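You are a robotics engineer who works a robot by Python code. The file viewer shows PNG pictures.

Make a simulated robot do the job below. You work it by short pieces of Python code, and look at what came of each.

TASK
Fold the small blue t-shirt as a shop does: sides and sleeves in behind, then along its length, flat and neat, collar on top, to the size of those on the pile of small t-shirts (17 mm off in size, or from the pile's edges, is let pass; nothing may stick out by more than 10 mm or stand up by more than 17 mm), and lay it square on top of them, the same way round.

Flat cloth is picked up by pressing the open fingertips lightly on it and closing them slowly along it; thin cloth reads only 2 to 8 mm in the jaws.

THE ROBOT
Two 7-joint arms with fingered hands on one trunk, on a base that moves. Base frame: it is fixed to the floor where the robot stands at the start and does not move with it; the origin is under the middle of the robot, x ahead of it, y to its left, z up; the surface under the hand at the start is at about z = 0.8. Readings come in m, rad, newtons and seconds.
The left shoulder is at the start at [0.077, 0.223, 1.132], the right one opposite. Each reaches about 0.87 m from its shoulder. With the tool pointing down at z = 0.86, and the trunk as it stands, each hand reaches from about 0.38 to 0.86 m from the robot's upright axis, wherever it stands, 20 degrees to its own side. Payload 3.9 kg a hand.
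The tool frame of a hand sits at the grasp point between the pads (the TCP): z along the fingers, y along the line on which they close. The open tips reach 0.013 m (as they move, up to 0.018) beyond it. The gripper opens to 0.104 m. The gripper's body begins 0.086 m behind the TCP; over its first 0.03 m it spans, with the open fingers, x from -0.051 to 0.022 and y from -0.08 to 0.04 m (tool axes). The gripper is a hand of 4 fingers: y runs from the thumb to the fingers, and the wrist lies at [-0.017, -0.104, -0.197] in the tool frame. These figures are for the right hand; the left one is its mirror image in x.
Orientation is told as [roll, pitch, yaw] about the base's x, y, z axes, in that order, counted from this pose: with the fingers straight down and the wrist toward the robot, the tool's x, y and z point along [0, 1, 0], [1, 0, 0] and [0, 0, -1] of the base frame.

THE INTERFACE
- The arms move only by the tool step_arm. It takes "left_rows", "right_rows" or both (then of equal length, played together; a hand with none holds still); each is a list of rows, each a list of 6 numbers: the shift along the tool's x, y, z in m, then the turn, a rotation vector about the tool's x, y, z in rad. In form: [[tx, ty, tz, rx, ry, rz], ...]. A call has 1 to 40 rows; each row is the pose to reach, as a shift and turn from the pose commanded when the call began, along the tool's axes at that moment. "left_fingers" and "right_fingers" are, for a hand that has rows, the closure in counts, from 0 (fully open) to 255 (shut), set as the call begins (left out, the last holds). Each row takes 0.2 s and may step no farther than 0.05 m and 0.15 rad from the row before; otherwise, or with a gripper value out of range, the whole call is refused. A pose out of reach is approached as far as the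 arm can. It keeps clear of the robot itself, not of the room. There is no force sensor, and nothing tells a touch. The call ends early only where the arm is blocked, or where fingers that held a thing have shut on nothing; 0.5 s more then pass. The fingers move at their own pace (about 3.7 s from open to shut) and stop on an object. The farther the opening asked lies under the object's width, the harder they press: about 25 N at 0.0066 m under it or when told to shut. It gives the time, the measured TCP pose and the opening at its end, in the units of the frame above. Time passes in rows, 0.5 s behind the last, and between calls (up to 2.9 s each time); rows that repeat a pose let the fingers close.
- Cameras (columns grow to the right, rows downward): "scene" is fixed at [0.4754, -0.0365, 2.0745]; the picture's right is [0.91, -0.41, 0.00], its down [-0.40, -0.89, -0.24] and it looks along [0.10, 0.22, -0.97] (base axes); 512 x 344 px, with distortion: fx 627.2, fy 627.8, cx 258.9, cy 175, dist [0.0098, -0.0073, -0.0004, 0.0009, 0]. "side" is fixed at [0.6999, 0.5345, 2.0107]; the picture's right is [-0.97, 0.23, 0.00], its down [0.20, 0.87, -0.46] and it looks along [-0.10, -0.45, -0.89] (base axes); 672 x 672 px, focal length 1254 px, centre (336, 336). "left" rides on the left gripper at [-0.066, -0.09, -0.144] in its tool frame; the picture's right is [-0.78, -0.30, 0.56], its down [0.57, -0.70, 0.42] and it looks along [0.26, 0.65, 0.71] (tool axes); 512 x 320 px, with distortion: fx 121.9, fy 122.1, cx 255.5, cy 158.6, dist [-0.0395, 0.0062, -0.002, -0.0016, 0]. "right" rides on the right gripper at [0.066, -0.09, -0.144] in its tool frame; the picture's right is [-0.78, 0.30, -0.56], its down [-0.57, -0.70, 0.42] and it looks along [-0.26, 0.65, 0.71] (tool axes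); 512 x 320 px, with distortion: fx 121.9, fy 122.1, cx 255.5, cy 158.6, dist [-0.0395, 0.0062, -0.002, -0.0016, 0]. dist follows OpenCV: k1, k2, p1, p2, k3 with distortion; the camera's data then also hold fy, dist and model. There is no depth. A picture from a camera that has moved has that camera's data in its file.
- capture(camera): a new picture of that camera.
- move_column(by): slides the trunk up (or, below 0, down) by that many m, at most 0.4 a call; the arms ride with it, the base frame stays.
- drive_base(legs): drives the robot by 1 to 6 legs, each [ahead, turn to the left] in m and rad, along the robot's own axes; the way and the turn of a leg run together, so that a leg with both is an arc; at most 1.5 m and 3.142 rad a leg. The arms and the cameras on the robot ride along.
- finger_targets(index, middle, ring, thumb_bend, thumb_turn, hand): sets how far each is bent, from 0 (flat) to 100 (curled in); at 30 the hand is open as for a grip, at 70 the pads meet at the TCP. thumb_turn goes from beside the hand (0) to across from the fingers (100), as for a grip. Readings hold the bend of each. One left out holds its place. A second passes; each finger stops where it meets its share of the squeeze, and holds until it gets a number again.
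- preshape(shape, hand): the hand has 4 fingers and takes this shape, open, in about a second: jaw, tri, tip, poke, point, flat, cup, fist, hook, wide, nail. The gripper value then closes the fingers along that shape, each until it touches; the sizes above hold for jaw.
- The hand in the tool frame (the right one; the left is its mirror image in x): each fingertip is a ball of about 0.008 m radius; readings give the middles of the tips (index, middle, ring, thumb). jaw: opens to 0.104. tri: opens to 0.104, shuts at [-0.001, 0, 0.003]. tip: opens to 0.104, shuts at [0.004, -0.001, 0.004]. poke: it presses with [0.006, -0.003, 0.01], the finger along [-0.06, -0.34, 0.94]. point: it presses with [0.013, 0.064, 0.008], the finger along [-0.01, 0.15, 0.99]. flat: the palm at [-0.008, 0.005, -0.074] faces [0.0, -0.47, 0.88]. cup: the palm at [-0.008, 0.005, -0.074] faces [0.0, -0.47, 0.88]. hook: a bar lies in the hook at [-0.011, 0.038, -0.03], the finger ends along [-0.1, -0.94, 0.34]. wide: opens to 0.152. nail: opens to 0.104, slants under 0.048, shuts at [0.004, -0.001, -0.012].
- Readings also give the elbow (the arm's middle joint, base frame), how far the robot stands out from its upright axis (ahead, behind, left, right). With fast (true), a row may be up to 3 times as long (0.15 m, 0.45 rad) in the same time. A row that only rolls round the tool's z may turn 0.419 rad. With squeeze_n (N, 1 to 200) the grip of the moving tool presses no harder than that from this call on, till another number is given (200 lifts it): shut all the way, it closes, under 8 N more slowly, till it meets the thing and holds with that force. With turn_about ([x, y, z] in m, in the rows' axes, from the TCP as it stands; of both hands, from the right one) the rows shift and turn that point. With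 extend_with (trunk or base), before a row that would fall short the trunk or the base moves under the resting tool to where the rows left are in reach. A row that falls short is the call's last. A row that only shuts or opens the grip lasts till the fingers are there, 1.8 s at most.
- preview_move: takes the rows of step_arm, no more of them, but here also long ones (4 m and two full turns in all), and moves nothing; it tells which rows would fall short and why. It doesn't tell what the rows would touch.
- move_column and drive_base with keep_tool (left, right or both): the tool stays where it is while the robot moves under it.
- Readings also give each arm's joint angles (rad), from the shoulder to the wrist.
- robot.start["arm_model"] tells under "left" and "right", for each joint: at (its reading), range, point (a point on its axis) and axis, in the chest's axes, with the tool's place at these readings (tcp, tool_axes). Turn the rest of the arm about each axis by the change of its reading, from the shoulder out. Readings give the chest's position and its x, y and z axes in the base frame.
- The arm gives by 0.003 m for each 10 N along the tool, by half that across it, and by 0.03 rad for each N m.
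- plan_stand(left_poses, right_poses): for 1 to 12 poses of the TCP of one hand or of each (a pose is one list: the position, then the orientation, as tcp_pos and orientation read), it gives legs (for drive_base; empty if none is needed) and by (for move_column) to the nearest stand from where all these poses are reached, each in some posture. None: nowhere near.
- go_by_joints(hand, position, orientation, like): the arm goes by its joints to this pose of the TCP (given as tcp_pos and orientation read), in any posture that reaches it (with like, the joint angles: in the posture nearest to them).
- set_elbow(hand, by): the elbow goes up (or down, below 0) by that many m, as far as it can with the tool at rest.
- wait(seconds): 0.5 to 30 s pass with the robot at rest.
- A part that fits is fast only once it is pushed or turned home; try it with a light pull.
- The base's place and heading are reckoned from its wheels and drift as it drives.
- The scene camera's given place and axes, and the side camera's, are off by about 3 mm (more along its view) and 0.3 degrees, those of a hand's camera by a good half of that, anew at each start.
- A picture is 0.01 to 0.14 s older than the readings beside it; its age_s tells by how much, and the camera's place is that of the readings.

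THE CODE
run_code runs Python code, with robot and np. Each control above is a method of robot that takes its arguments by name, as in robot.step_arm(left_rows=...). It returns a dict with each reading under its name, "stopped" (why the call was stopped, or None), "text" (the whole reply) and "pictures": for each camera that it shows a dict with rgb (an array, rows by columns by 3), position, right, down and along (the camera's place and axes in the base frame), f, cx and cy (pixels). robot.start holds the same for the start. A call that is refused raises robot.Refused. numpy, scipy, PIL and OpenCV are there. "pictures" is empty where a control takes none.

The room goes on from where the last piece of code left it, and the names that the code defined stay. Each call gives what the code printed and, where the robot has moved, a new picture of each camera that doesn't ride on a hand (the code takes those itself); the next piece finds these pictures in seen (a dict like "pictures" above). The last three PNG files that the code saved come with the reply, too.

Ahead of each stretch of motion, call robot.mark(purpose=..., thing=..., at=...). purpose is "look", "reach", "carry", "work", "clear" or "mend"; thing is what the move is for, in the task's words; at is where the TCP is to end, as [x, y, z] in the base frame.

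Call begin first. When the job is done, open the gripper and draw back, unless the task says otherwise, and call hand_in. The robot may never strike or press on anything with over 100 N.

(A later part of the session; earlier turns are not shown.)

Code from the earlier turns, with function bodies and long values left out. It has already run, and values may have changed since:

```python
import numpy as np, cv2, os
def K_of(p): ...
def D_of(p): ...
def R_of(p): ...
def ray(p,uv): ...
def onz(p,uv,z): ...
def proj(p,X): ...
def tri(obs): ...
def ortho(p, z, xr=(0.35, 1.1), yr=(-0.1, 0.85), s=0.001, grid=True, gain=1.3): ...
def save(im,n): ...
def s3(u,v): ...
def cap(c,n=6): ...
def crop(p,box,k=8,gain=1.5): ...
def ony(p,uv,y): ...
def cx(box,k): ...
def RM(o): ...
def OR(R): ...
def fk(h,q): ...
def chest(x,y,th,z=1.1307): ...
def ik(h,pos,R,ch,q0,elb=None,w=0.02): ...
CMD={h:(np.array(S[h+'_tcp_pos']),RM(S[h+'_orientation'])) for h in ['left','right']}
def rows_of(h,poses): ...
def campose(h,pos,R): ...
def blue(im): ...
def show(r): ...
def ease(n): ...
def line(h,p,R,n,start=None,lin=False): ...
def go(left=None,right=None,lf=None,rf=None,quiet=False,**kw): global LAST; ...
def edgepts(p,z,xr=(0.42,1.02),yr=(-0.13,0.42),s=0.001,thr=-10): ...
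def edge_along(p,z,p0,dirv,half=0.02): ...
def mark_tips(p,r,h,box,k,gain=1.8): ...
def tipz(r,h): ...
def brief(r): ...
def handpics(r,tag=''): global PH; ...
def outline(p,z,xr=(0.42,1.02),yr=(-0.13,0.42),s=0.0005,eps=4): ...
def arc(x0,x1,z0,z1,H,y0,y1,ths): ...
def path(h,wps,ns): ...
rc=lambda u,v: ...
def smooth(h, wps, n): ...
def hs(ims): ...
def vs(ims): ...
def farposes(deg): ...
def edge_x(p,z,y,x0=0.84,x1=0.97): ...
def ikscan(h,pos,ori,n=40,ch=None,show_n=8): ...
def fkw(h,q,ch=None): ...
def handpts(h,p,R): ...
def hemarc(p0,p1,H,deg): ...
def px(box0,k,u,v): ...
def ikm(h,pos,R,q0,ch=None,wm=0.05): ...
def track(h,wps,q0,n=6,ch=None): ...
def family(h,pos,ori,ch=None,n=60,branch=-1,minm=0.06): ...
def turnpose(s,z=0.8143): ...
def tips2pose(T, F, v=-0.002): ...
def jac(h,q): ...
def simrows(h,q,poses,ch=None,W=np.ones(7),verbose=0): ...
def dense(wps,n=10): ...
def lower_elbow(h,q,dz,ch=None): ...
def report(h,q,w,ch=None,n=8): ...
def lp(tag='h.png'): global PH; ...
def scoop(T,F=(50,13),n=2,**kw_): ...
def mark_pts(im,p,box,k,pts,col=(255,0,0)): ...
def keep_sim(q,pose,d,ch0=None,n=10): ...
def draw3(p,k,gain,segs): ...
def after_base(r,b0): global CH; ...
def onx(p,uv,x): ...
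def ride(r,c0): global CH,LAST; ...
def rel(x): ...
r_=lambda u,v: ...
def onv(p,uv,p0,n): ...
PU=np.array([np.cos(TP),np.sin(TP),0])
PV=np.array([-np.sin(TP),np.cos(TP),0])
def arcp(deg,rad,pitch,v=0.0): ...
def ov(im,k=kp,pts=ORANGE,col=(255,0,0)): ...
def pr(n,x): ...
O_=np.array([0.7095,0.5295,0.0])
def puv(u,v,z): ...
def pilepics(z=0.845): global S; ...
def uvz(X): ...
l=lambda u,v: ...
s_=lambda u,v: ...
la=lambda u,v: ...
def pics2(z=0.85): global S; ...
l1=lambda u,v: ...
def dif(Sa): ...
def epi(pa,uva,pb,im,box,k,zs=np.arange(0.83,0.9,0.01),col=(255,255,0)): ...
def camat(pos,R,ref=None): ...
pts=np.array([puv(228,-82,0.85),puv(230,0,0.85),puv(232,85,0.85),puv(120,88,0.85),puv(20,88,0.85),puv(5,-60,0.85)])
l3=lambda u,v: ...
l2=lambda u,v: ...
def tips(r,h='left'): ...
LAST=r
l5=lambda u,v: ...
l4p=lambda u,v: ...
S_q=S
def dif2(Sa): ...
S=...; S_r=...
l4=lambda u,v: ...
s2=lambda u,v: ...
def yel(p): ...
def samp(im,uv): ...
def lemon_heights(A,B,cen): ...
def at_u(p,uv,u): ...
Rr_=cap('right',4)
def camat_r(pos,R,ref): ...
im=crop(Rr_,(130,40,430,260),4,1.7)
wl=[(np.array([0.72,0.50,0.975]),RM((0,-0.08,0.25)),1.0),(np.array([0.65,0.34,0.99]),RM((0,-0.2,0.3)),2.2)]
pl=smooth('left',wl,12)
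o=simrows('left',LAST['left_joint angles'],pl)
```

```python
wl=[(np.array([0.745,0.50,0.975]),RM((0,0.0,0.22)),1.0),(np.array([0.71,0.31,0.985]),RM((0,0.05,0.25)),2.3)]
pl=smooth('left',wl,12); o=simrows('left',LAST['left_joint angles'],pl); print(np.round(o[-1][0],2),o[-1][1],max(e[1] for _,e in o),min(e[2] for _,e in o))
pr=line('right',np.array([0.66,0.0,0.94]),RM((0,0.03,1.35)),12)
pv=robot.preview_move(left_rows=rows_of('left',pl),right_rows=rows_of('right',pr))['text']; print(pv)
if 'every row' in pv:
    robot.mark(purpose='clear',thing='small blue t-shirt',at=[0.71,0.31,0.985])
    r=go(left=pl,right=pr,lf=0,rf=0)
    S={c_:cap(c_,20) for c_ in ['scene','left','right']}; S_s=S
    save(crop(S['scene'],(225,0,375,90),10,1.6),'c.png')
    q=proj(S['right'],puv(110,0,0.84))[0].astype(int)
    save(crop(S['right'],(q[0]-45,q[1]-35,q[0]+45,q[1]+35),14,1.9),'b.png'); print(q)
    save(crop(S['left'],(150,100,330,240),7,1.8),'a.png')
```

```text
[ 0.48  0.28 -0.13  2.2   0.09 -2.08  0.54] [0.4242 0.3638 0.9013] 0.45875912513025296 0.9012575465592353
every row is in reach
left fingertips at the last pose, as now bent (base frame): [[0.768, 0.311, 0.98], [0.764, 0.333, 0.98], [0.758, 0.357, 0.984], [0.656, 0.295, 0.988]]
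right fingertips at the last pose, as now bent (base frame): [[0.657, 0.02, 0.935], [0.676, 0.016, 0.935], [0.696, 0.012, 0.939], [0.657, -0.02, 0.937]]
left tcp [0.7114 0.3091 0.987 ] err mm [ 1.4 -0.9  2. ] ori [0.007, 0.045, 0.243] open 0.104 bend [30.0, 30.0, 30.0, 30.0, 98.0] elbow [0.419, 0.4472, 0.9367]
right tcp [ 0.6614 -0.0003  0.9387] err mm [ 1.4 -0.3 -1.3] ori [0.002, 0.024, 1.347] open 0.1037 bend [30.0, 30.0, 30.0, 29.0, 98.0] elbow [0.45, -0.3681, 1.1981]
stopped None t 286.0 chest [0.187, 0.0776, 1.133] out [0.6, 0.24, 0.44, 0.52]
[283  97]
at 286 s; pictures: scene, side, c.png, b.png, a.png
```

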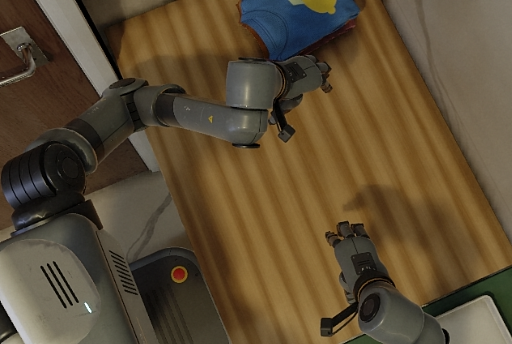

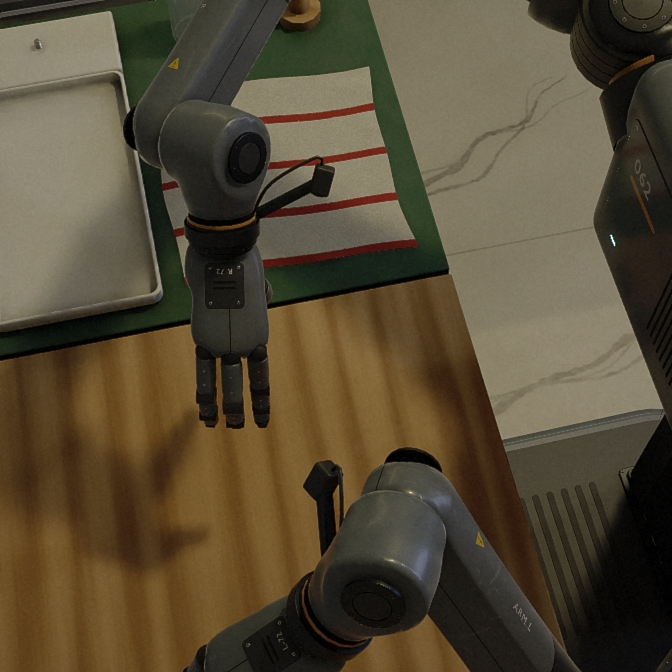

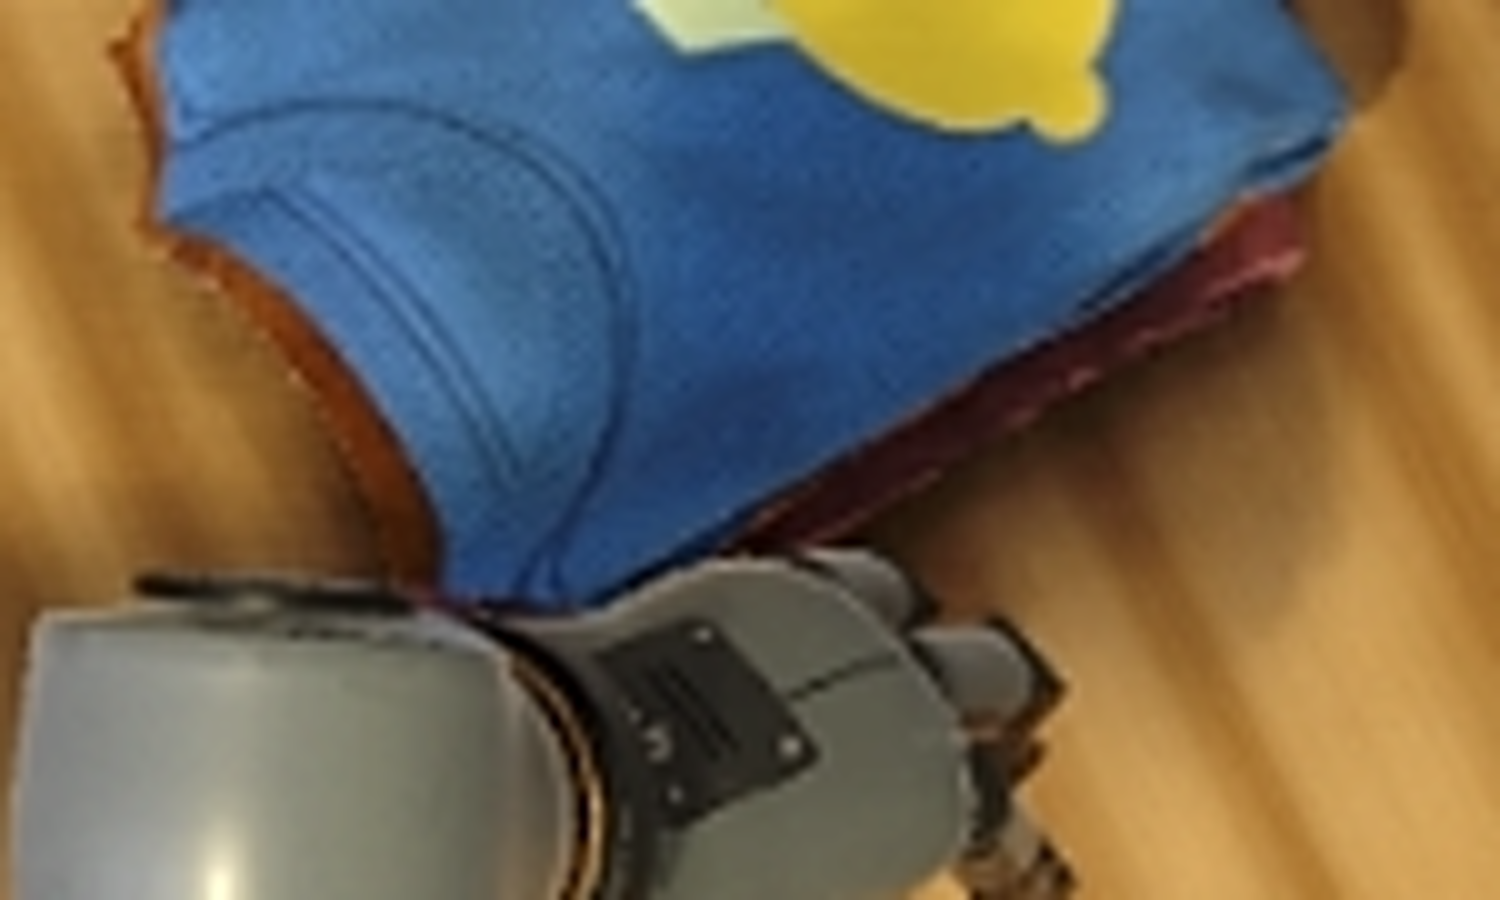

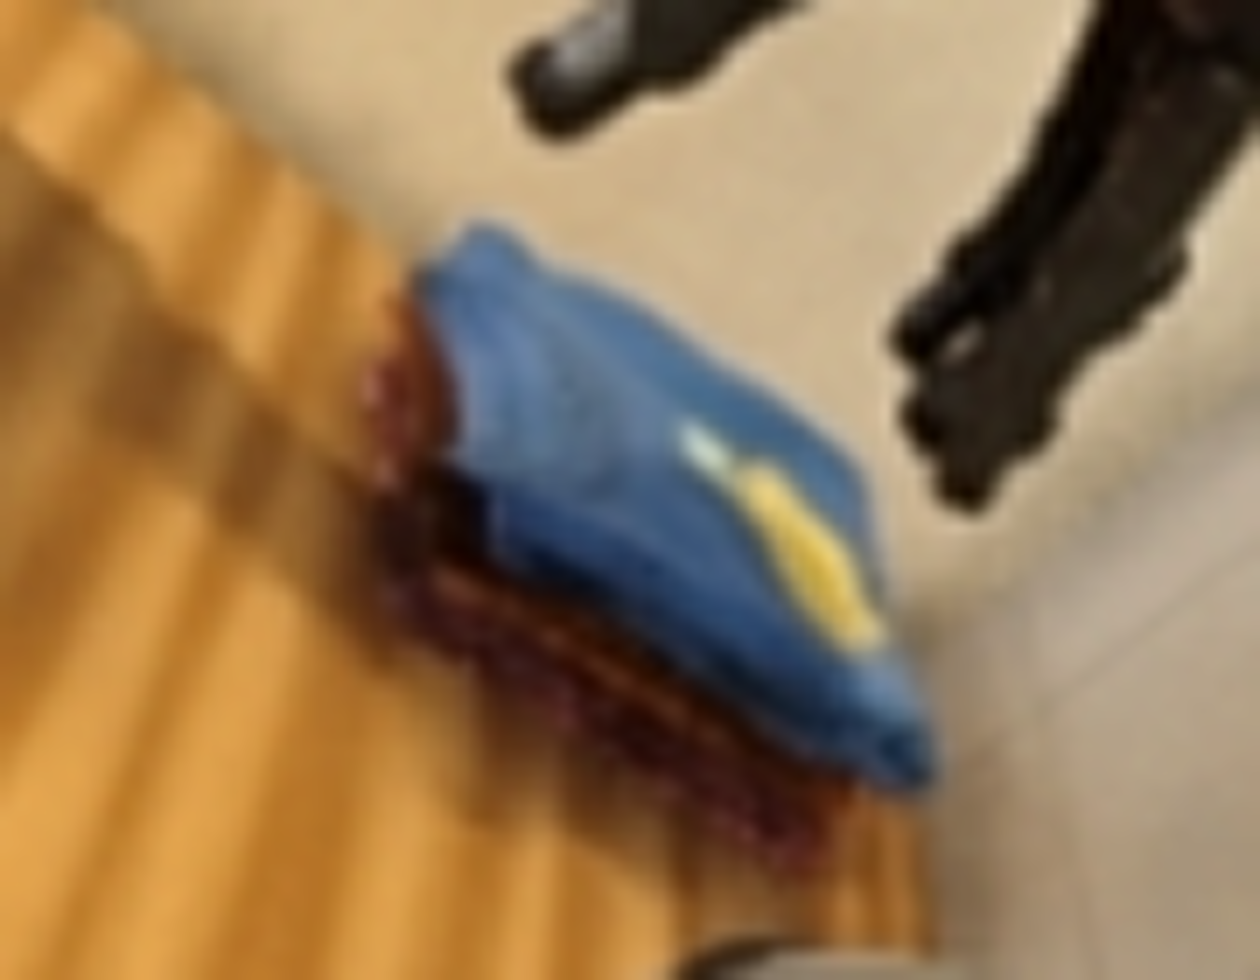

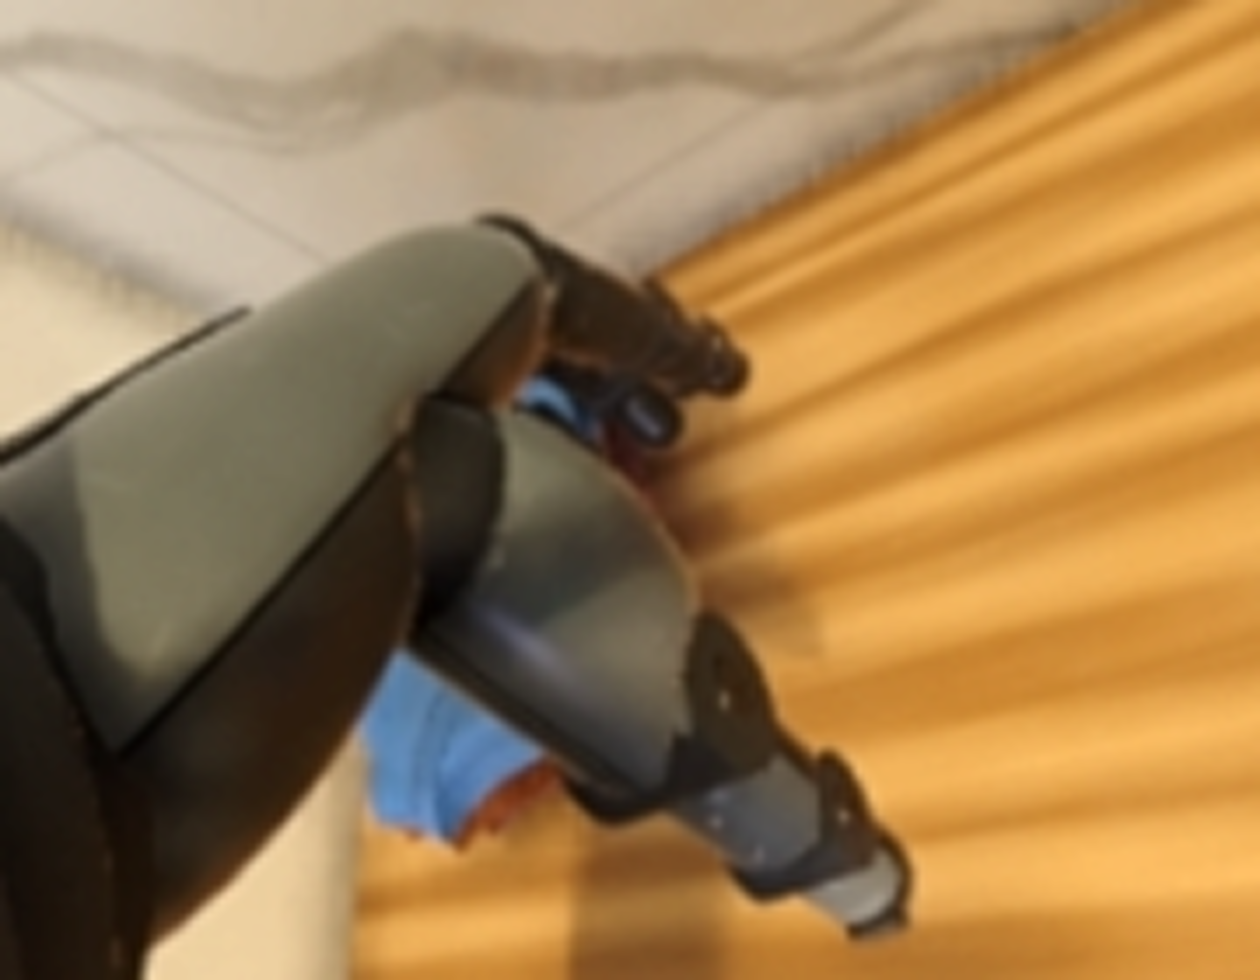

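```python
def at_v(p,uv,v):
    o,d=ray(p,uv); t=(v/1000-(o-O_)[:2]@PV[:2])/(d[:2]@PV[:2]); return uvz(o+t*d)
b0=(q[0]-45,q[1]-35)
for nm,pt,v in [('tipR',(445,465),-66),('foldR',(935,760),-86),('nubR',(865,635),-54),('leaf tip',(682,430),28),('pink far bottom',(815,870),-94),('orange near top',(435,570),-85)]:
    print(nm,at_v(S['right'],px(b0,14,*pt),v))
for pt in [(485,222),(540,265),(620,285),(700,350),(790,410),(858,465)]:
    print(pt,[at_v(S['right'],px(b0,14,*pt),v).tolist() for v in (65,78)])
save(hs([ov(ortho(robot.start['pictures']['scene'],0.80,xr=(0.3,1.1),yr=(-0.45,0.75),s=0.0014,grid=False),k=dict(xr=(0.3,1.1),yr=(-0.45,0.75),s=0.0014)),ortho(S['scene'],0.80,xr=(0.3,1.1),yr=(-0.45,0.75),s=0.0014,grid=False)]),'a.png')
save(hs([robot.start['pictures']['side']['rgb'],cap('side',4)['rgb']]),'b.png')
```

```text
tipR [  6.6 -66.  844. ]
foldR [221.2 -86.  860.7]
nubR [181.5 -54.  869.1]
leaf tip [118.   28.  857.3]
pink far bottom [219.8 -94.  803.6]
orange near top [ 17.5 -85.  822.8]
(485, 222) [[24.6, 65.0, 861.1], [30.0, 78.0, 856.4]]
(540, 265) [[50.8, 65.0, 860.4], [56.8, 78.0, 855.8]]
(620, 285) [[80.2, 65.0, 871.0], [86.7, 78.0, 866.6]]
(700, 350) [[122.6, 65.0, 869.9], [130.1, 78.0, 865.4]]
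(790, 410) [[169.8, 65.0, 872.3], [178.3, 78.0, 867.9]]
(858, 465) [[211.0, 65.0, 871.5], [220.3, 78.0, 867.1]]
at 286 s; pictures: a.png, b.png
```

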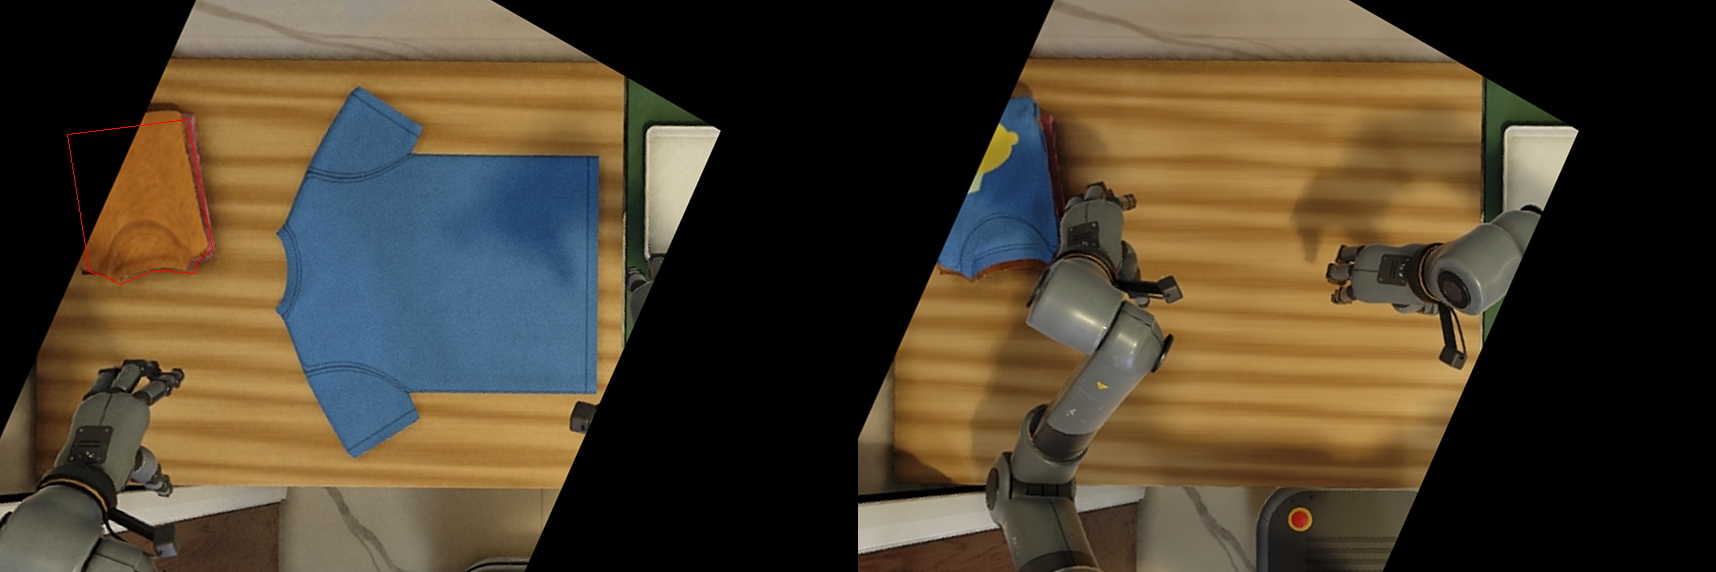

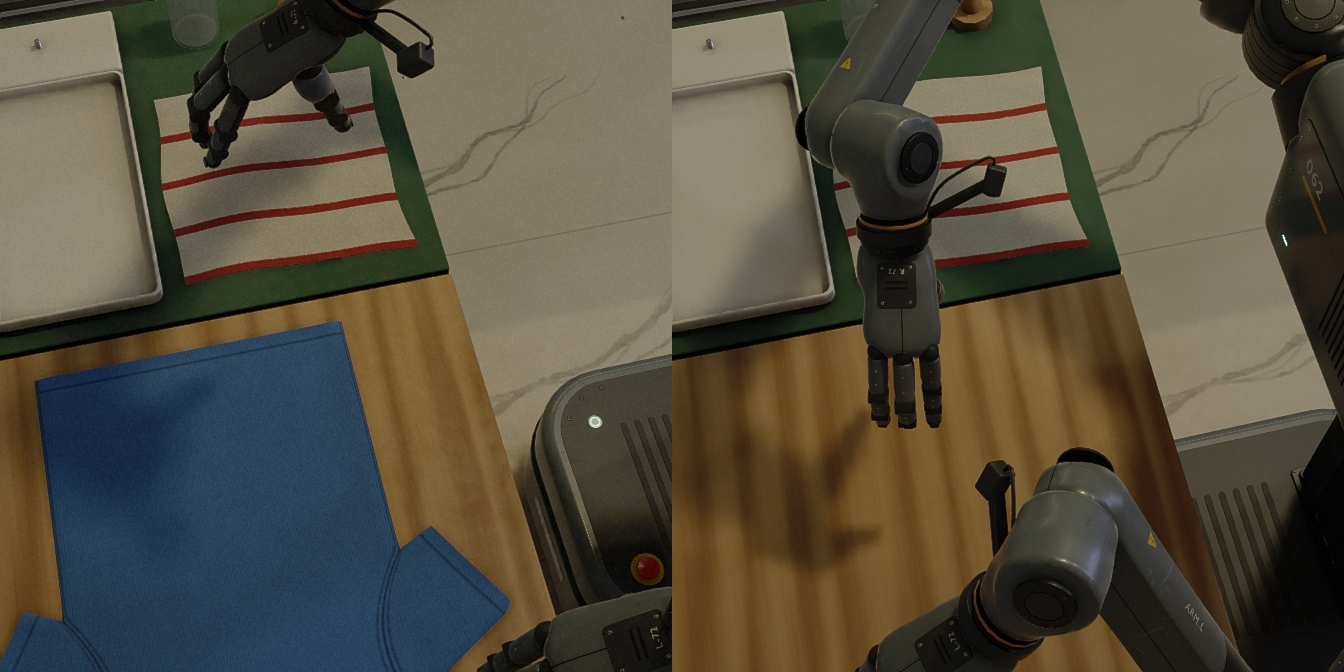

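```python
q0=np.array(LAST['left_joint angles'])
for yaw in (1.35,1.5):
    Rw=RM((-0.08,0,yaw))
    w=[(puv(110,-70,0.965),RM((-0.04,0,0.9)),1.3),(puv(178,-4,0.90),Rw,2.8),(puv(178,-4,0.85),Rw,3.4),(puv(128,-4,0.87),Rw,4),(puv(78,-4,0.85),Rw,5)]
    poses=smooth('left',w,30); o=simrows('left',q0,poses)
    print(yaw,[np.round(o[i][0],2).tolist() for i in (19,29)],np.round(o[19][1],3),'maxy',round(max(e[1] for _,e in o),3),'minz',round(min(e[2] for _,e in o),3), robot.preview_move(left_rows=rows_of('left',poses))['text'][:300])
# right roll's place from the hand and scene cameras
for pt in [(500,215),(580,285),(660,360),(730,445)]:
    uv=px((220,80),5,*pt); print([uvz(onz(S_r['left'],uv,z)).tolist() for z in (0.855,0.862)])
print([uvz(onz(S_r['scene'],px((225,0),10,*p),0.858)).tolist() for p in [(1235,180),(1130,280),(1000,352),(850,445),(720,530)]])
for pt in [(188,385),(215,460),(245,540),(280,620)]:
    uv=px((220,80),5,*pt); print('L',[uvz(onz(S_r['left'],uv,z)).tolist() for z in (0.855,0.862)])
```

```text
1.35 [[0.79, 0.59, -0.28, 0.97, 0.08, -1.52, 1.45], [0.42, 0.63, -0.15, 1.55, 0.03, -1.75, 1.46]] [0.489 0.425 0.994] maxy 0.462 minz 0.933 every row is in reach
left fingertips at the last pose, as now bent (base frame): [[0.815, 0.593, 0.85], [0.793, 0.599, 0.847], [0.769, 0.605, 0.849], [0.776, 0.48, 0.851]]
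1.5 [[0.85, 0.56, -0.3, 0.86, 0.05, -1.57, 1.57], [0.47, 0.6, -0.16, 1.49, -0.0, -1.82, 1.57]] [0.503 0.412 1.005] maxy 0.462 minz 0.936 every row is in reach
left fingertips at the last pose, as now bent (base frame): [[0.806, 0.596, 0.85], [0.784, 0.599, 0.847], [0.76, 0.601, 0.849], [0.785, 0.478, 0.851]]
[[173.7, -93.1, 855.0], [168.1, -90.6, 862.0]]
[[121.0, -92.1, 855.0], [117.0, -89.6, 862.0]]
[[77.9, -90.3, 855.0], [75.1, -87.9, 862.0]]
[[41.8, -84.8, 855.0], [40.1, -82.5, 862.0]]
[[190.1, -88.1, 858.0], [158.0, -94.1, 858.0], [125.6, -91.8, 858.0], [87.0, -91.1, 858.0], [53.3, -91.3, 858.0]]
L [[202.5, 76.8, 855.0], [196.1, 74.4, 862.0]]
L [[150.8, 79.4, 855.0], [145.9, 76.9, 862.0]]
L [[105.2, 81.1, 855.0], [101.6, 78.5, 862.0]]
L [[66.1, 80.4, 855.0], [63.7, 77.9, 862.0]]
at 286 s; pictures: scene, side
```

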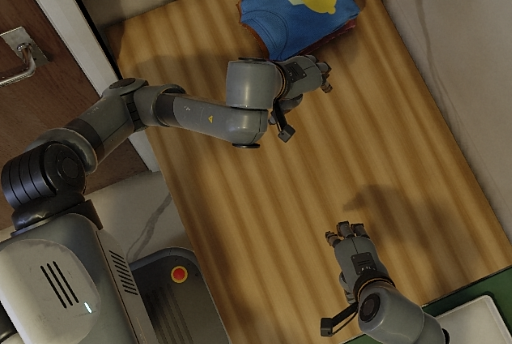

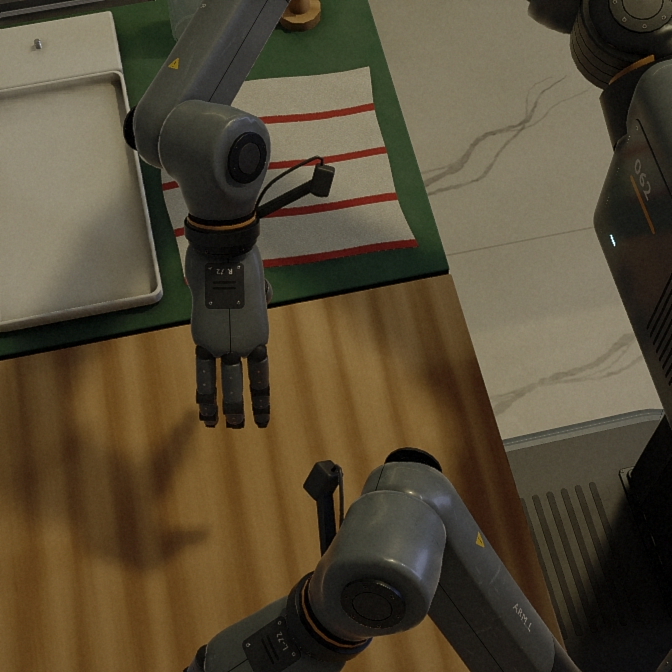

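```python
Rw=RM((-0.08,0,1.56))
w=[(puv(105,-75,0.965),RM((-0.04,0,0.95)),1.3),(puv(172,-6,0.905),Rw,2.7),(puv(174,-4,0.878),Rw,3.3)]
poses=smooth('left',w,17)
pv=robot.preview_move(left_rows=rows_of('left',poses))['text']; print(pv)
if 'every row' in pv:
    robot.mark(purpose='reach',thing='small blue t-shirt',at=list(map(float,w[-1][0])))
    r=robot.preshape(shape='wide',hand='left'); LAST=r; print(r['left_opening'],r['left_fingertips'])
    r=go(left=poses,lf=36,quiet=True); brief(r); tips(r); print(r['left_elbow'],r['left_joint angles'])
    pics2(); S_t=S
    save(crop(S['left'],(150,90,400,290),5,1.8),'b.png')
```

```text
every row is in reach
left fingertips at the last pose, as now bent (base frame): [[0.897, 0.614, 0.878], [0.874, 0.616, 0.875], [0.85, 0.616, 0.877], [0.883, 0.496, 0.879]]
0.1494 [[-0.0151, 0.0818, -0.0129], [0.0112, 0.082, -0.0107], [0.0366, 0.0783, -0.0134], [-0.0002, -0.0831, -0.0131]]
l cmd [0.8813 0.5576 0.878 ] err [ 2.3 -1.5  1.3] ori [-0.082, 0.002, 1.557] op 0.13 tips y,z [[72.5, 73.1, 73.0, -69.9], [-6.9, -4.3, -7.7, -4.0]]
r cmd [0.66 0.   0.94] err [ 1.4  0.2 -1.2] ori [0.002, 0.026, 1.347] op 0.1037 tips y,z [[58.2, 59.1, 60.5, -60.4], [3.0, 3.5, 1.2, 0.3]]
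tcp [176.   -5.9 879.3] tips [[203.6, 62.5, 887.2], [179.5, 68.0, 882.5], [155.2, 72.8, 883.9], [162.4, -74.4, 883.5]] op 0.13
[0.5061, 0.4249, 1.021] [0.899, 0.639, -0.41, 0.908, 0.182, -1.658, 1.648]
at 291 s; pictures: scene, side, c.png, b.png
```

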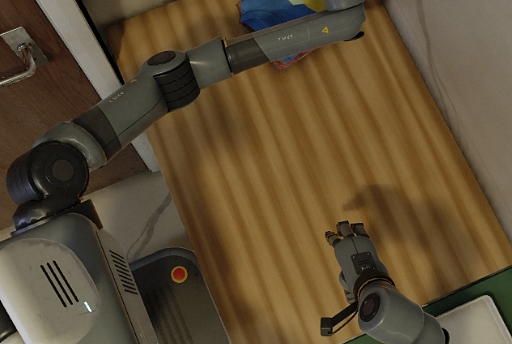

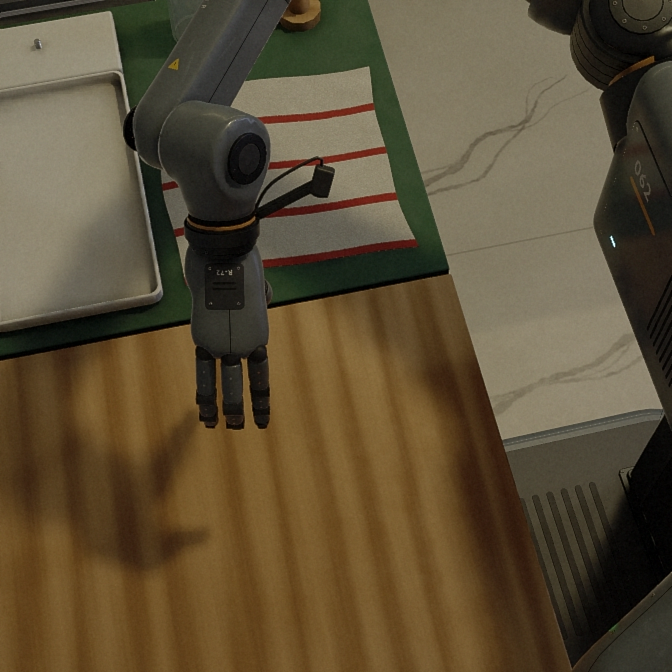

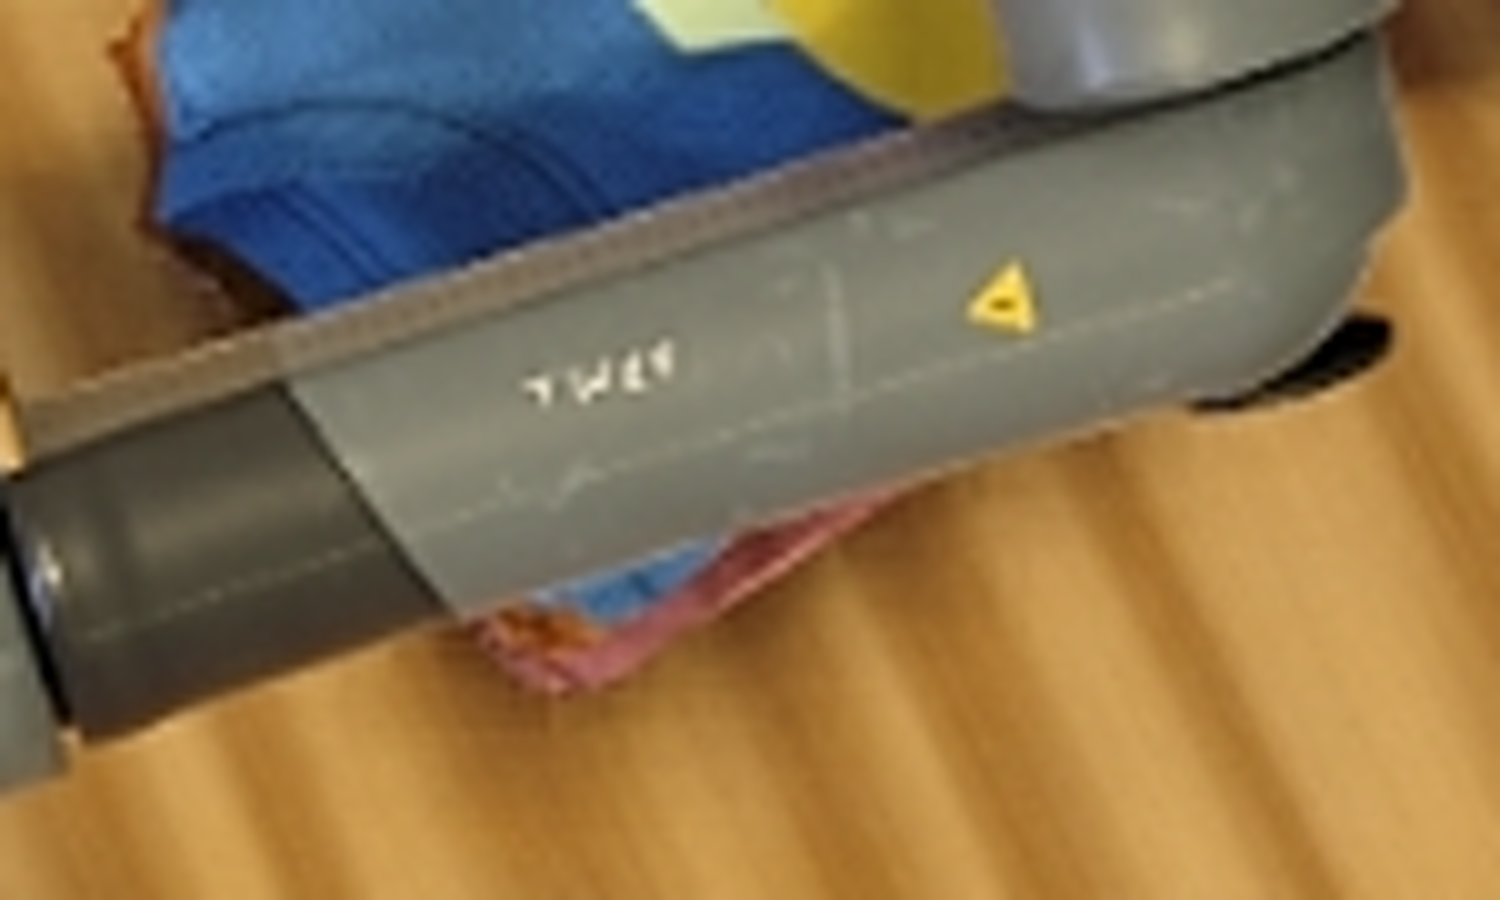

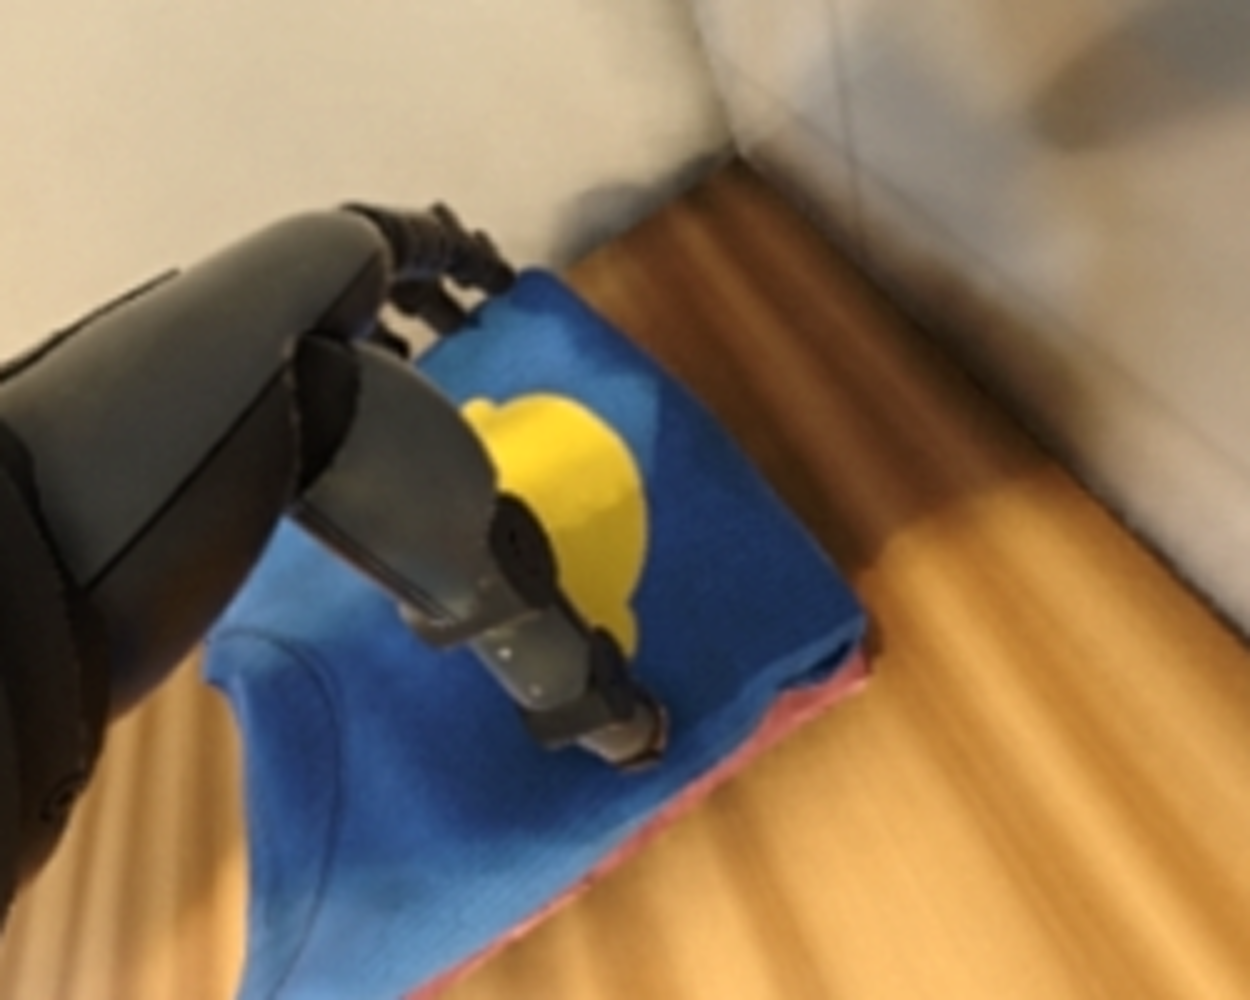

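```python
Rw=RM((-0.03,0,1.56))
def press(u,v,pre=None,z0=0.854,zmin=0.846,lim=2.6):
    ps=(pre or [])+[(puv(u,v-1,0.868),Rw,(pre[-1][2] if pre else 0)+0.8),(puv(u,v,z0),Rw,(pre[-1][2] if pre else 0)+1.8)]
    r=go(left=smooth('left',ps,int(round(ps[-1][2]*3.5))),quiet=True); z=z0
    while True:
        e=(np.array(r['left_tcp_pos'])-CMD['left'][0])*1000; print('z',round(z,4),'err',np.round(e,1),r['stopped']); tips(r)
        if e[2]>lim or z-0.003<zmin-1e-6 or r['stopped']: return r
        z-=0.003; r=go(left=line('left',puv(u,v,z),Rw,1,lin=True),quiet=True)
robot.mark(purpose='work',thing='small blue t-shirt',at=list(map(float,puv(174,-5.5,0.851))))
r=press(174,-5.5,z0=0.852)
pics2(); S_u=S
save(crop(S['left'],(150,90,400,290),5,1.8),'b.png')
```

```text
z 0.852 err [ 2.7 -2.1  2.7] None
tcp [176.2  -8.1 854.7] tips [[204.1, 60.3, 862.1], [179.1, 66.8, 858.5], [155.7, 70.5, 861.2], [162.2, -78.6, 858.9]] op 0.1303
at 293 s; pictures: scene, side, c.png, b.png
```

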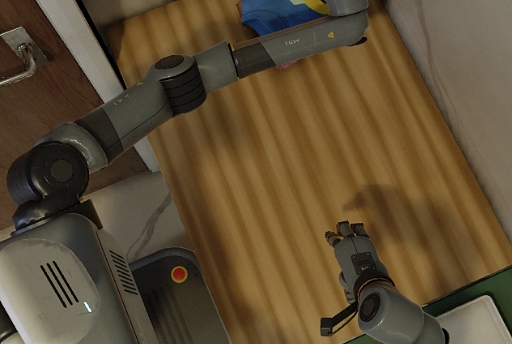

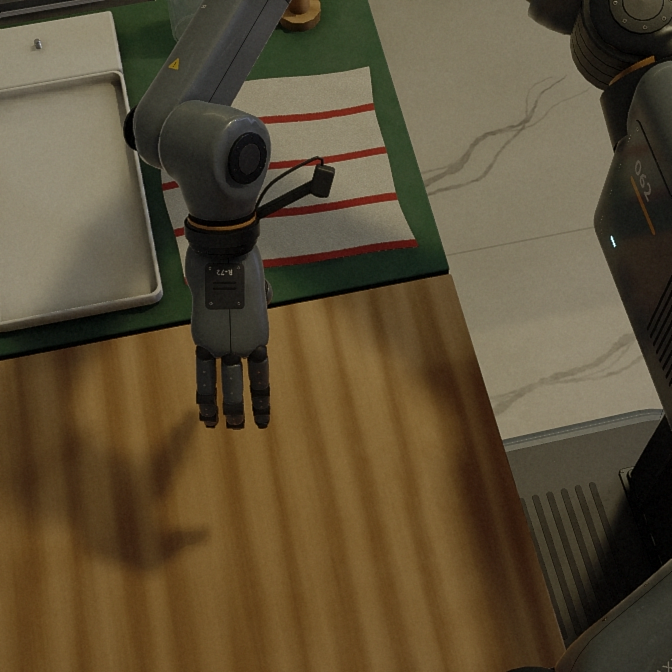

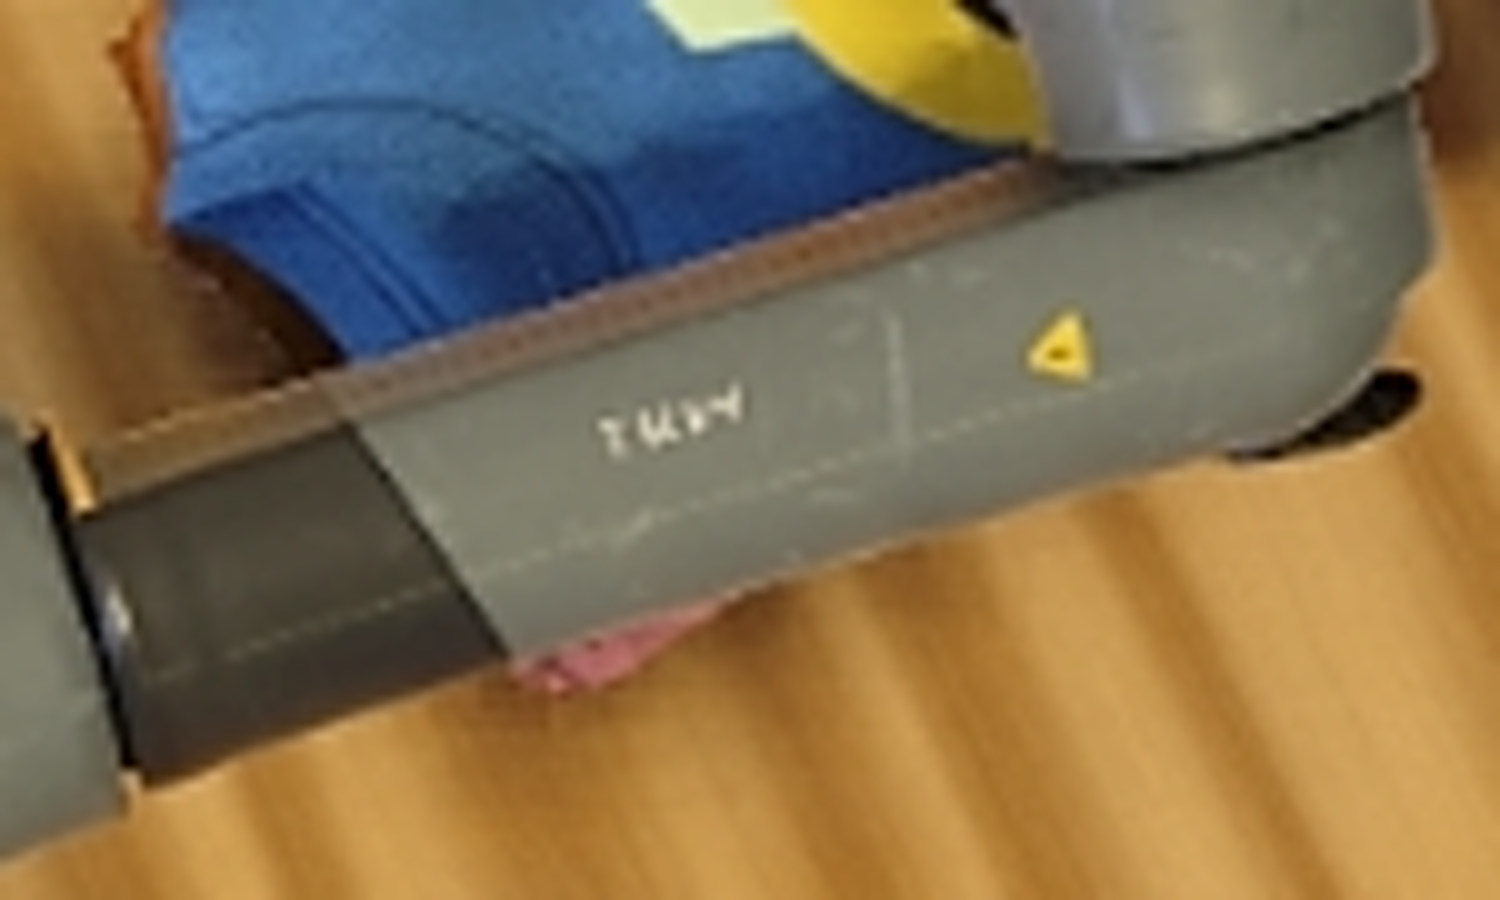

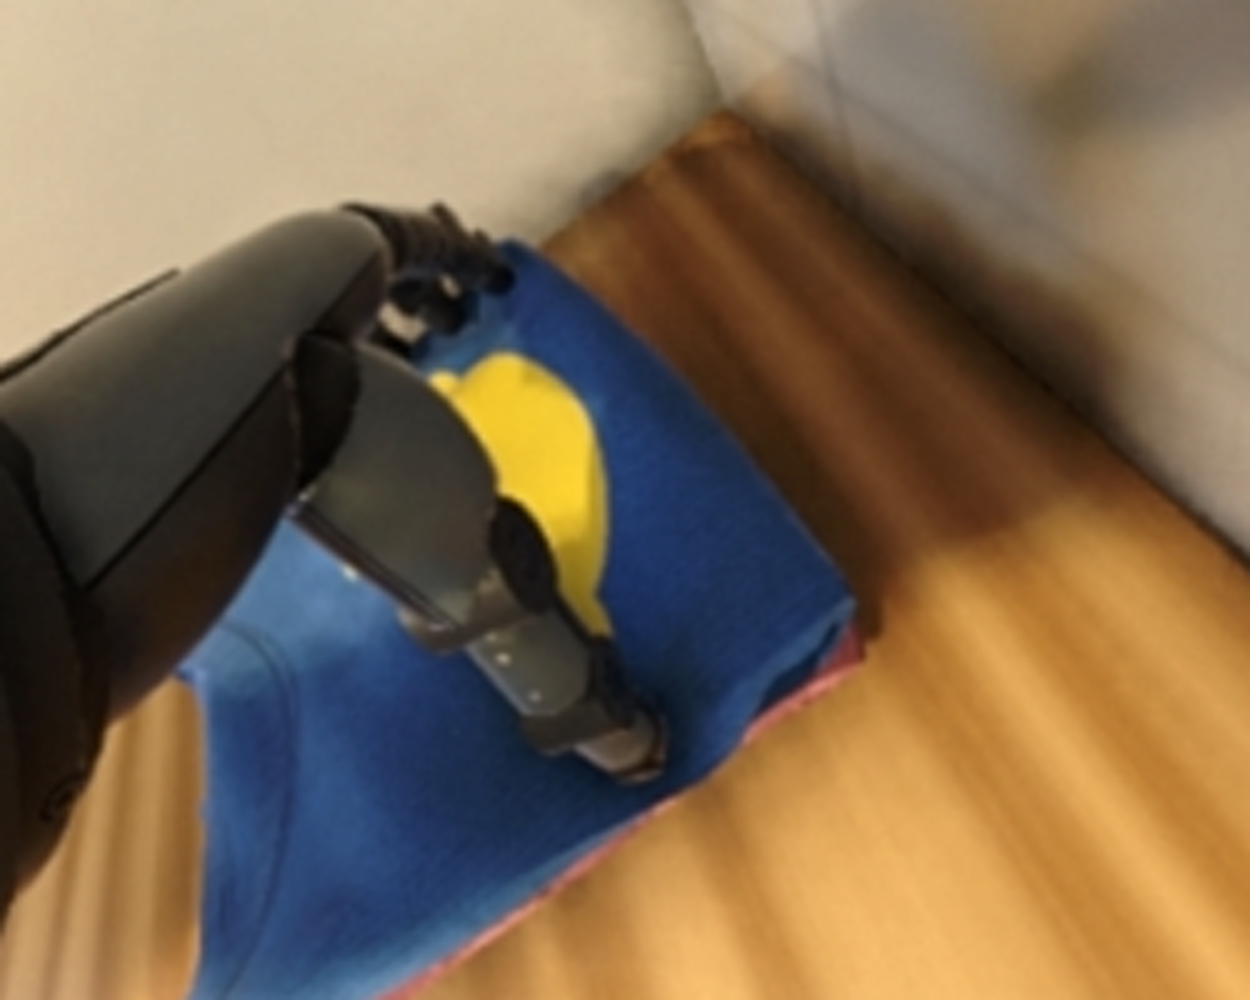

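```python
robot.mark(purpose='work',thing='small blue t-shirt',at=list(map(float,puv(119,-3,0.85))))
w=[(puv(174,-4,0.8492),Rw,0.5),(puv(174,-4,0.8492),Rw,0.9),(puv(173,-4,0.872),Rw,1.6),(puv(146,-5,0.885),Rw,2.2),(puv(120,-5.5,0.872),Rw,2.8),(puv(119,-5,0.862),Rw,3.2),(puv(119,-2.5,0.8505),Rw,4.0)]
r=go(left=smooth('left',w,18),quiet=True); brief(r); tips(r)
pics2(); S_v=S
save(crop(S['left'],(150,70,420,290),5,1.8),'b.png')
```

```text
l cmd [0.8269 0.5489 0.8505] err [ 2.5 -2.   2.3] ori [-0.033, -0.002, 1.557] op 0.1325 tips y,z [[72.5, 73.7, 73.0, -76.4], [-6.9, -4.4, -7.7, -6.1]]
r cmd [0.66 0.   0.94] err [ 1.3 -0.  -1.1] ori [0.002, 0.026, 1.347] op 0.1037 tips y,z [[58.2, 59.1, 60.5, -60.4], [3.0, 3.5, 1.2, 0.3]]
tcp [121.1  -5.  852.8] tips [[149.0, 63.4, 860.3], [124.5, 69.5, 857.0], [100.5, 73.6, 859.5], [105.3, -79.7, 858.7]] op 0.1325
at 297 s; pictures: scene, side, c.png, b.png
```

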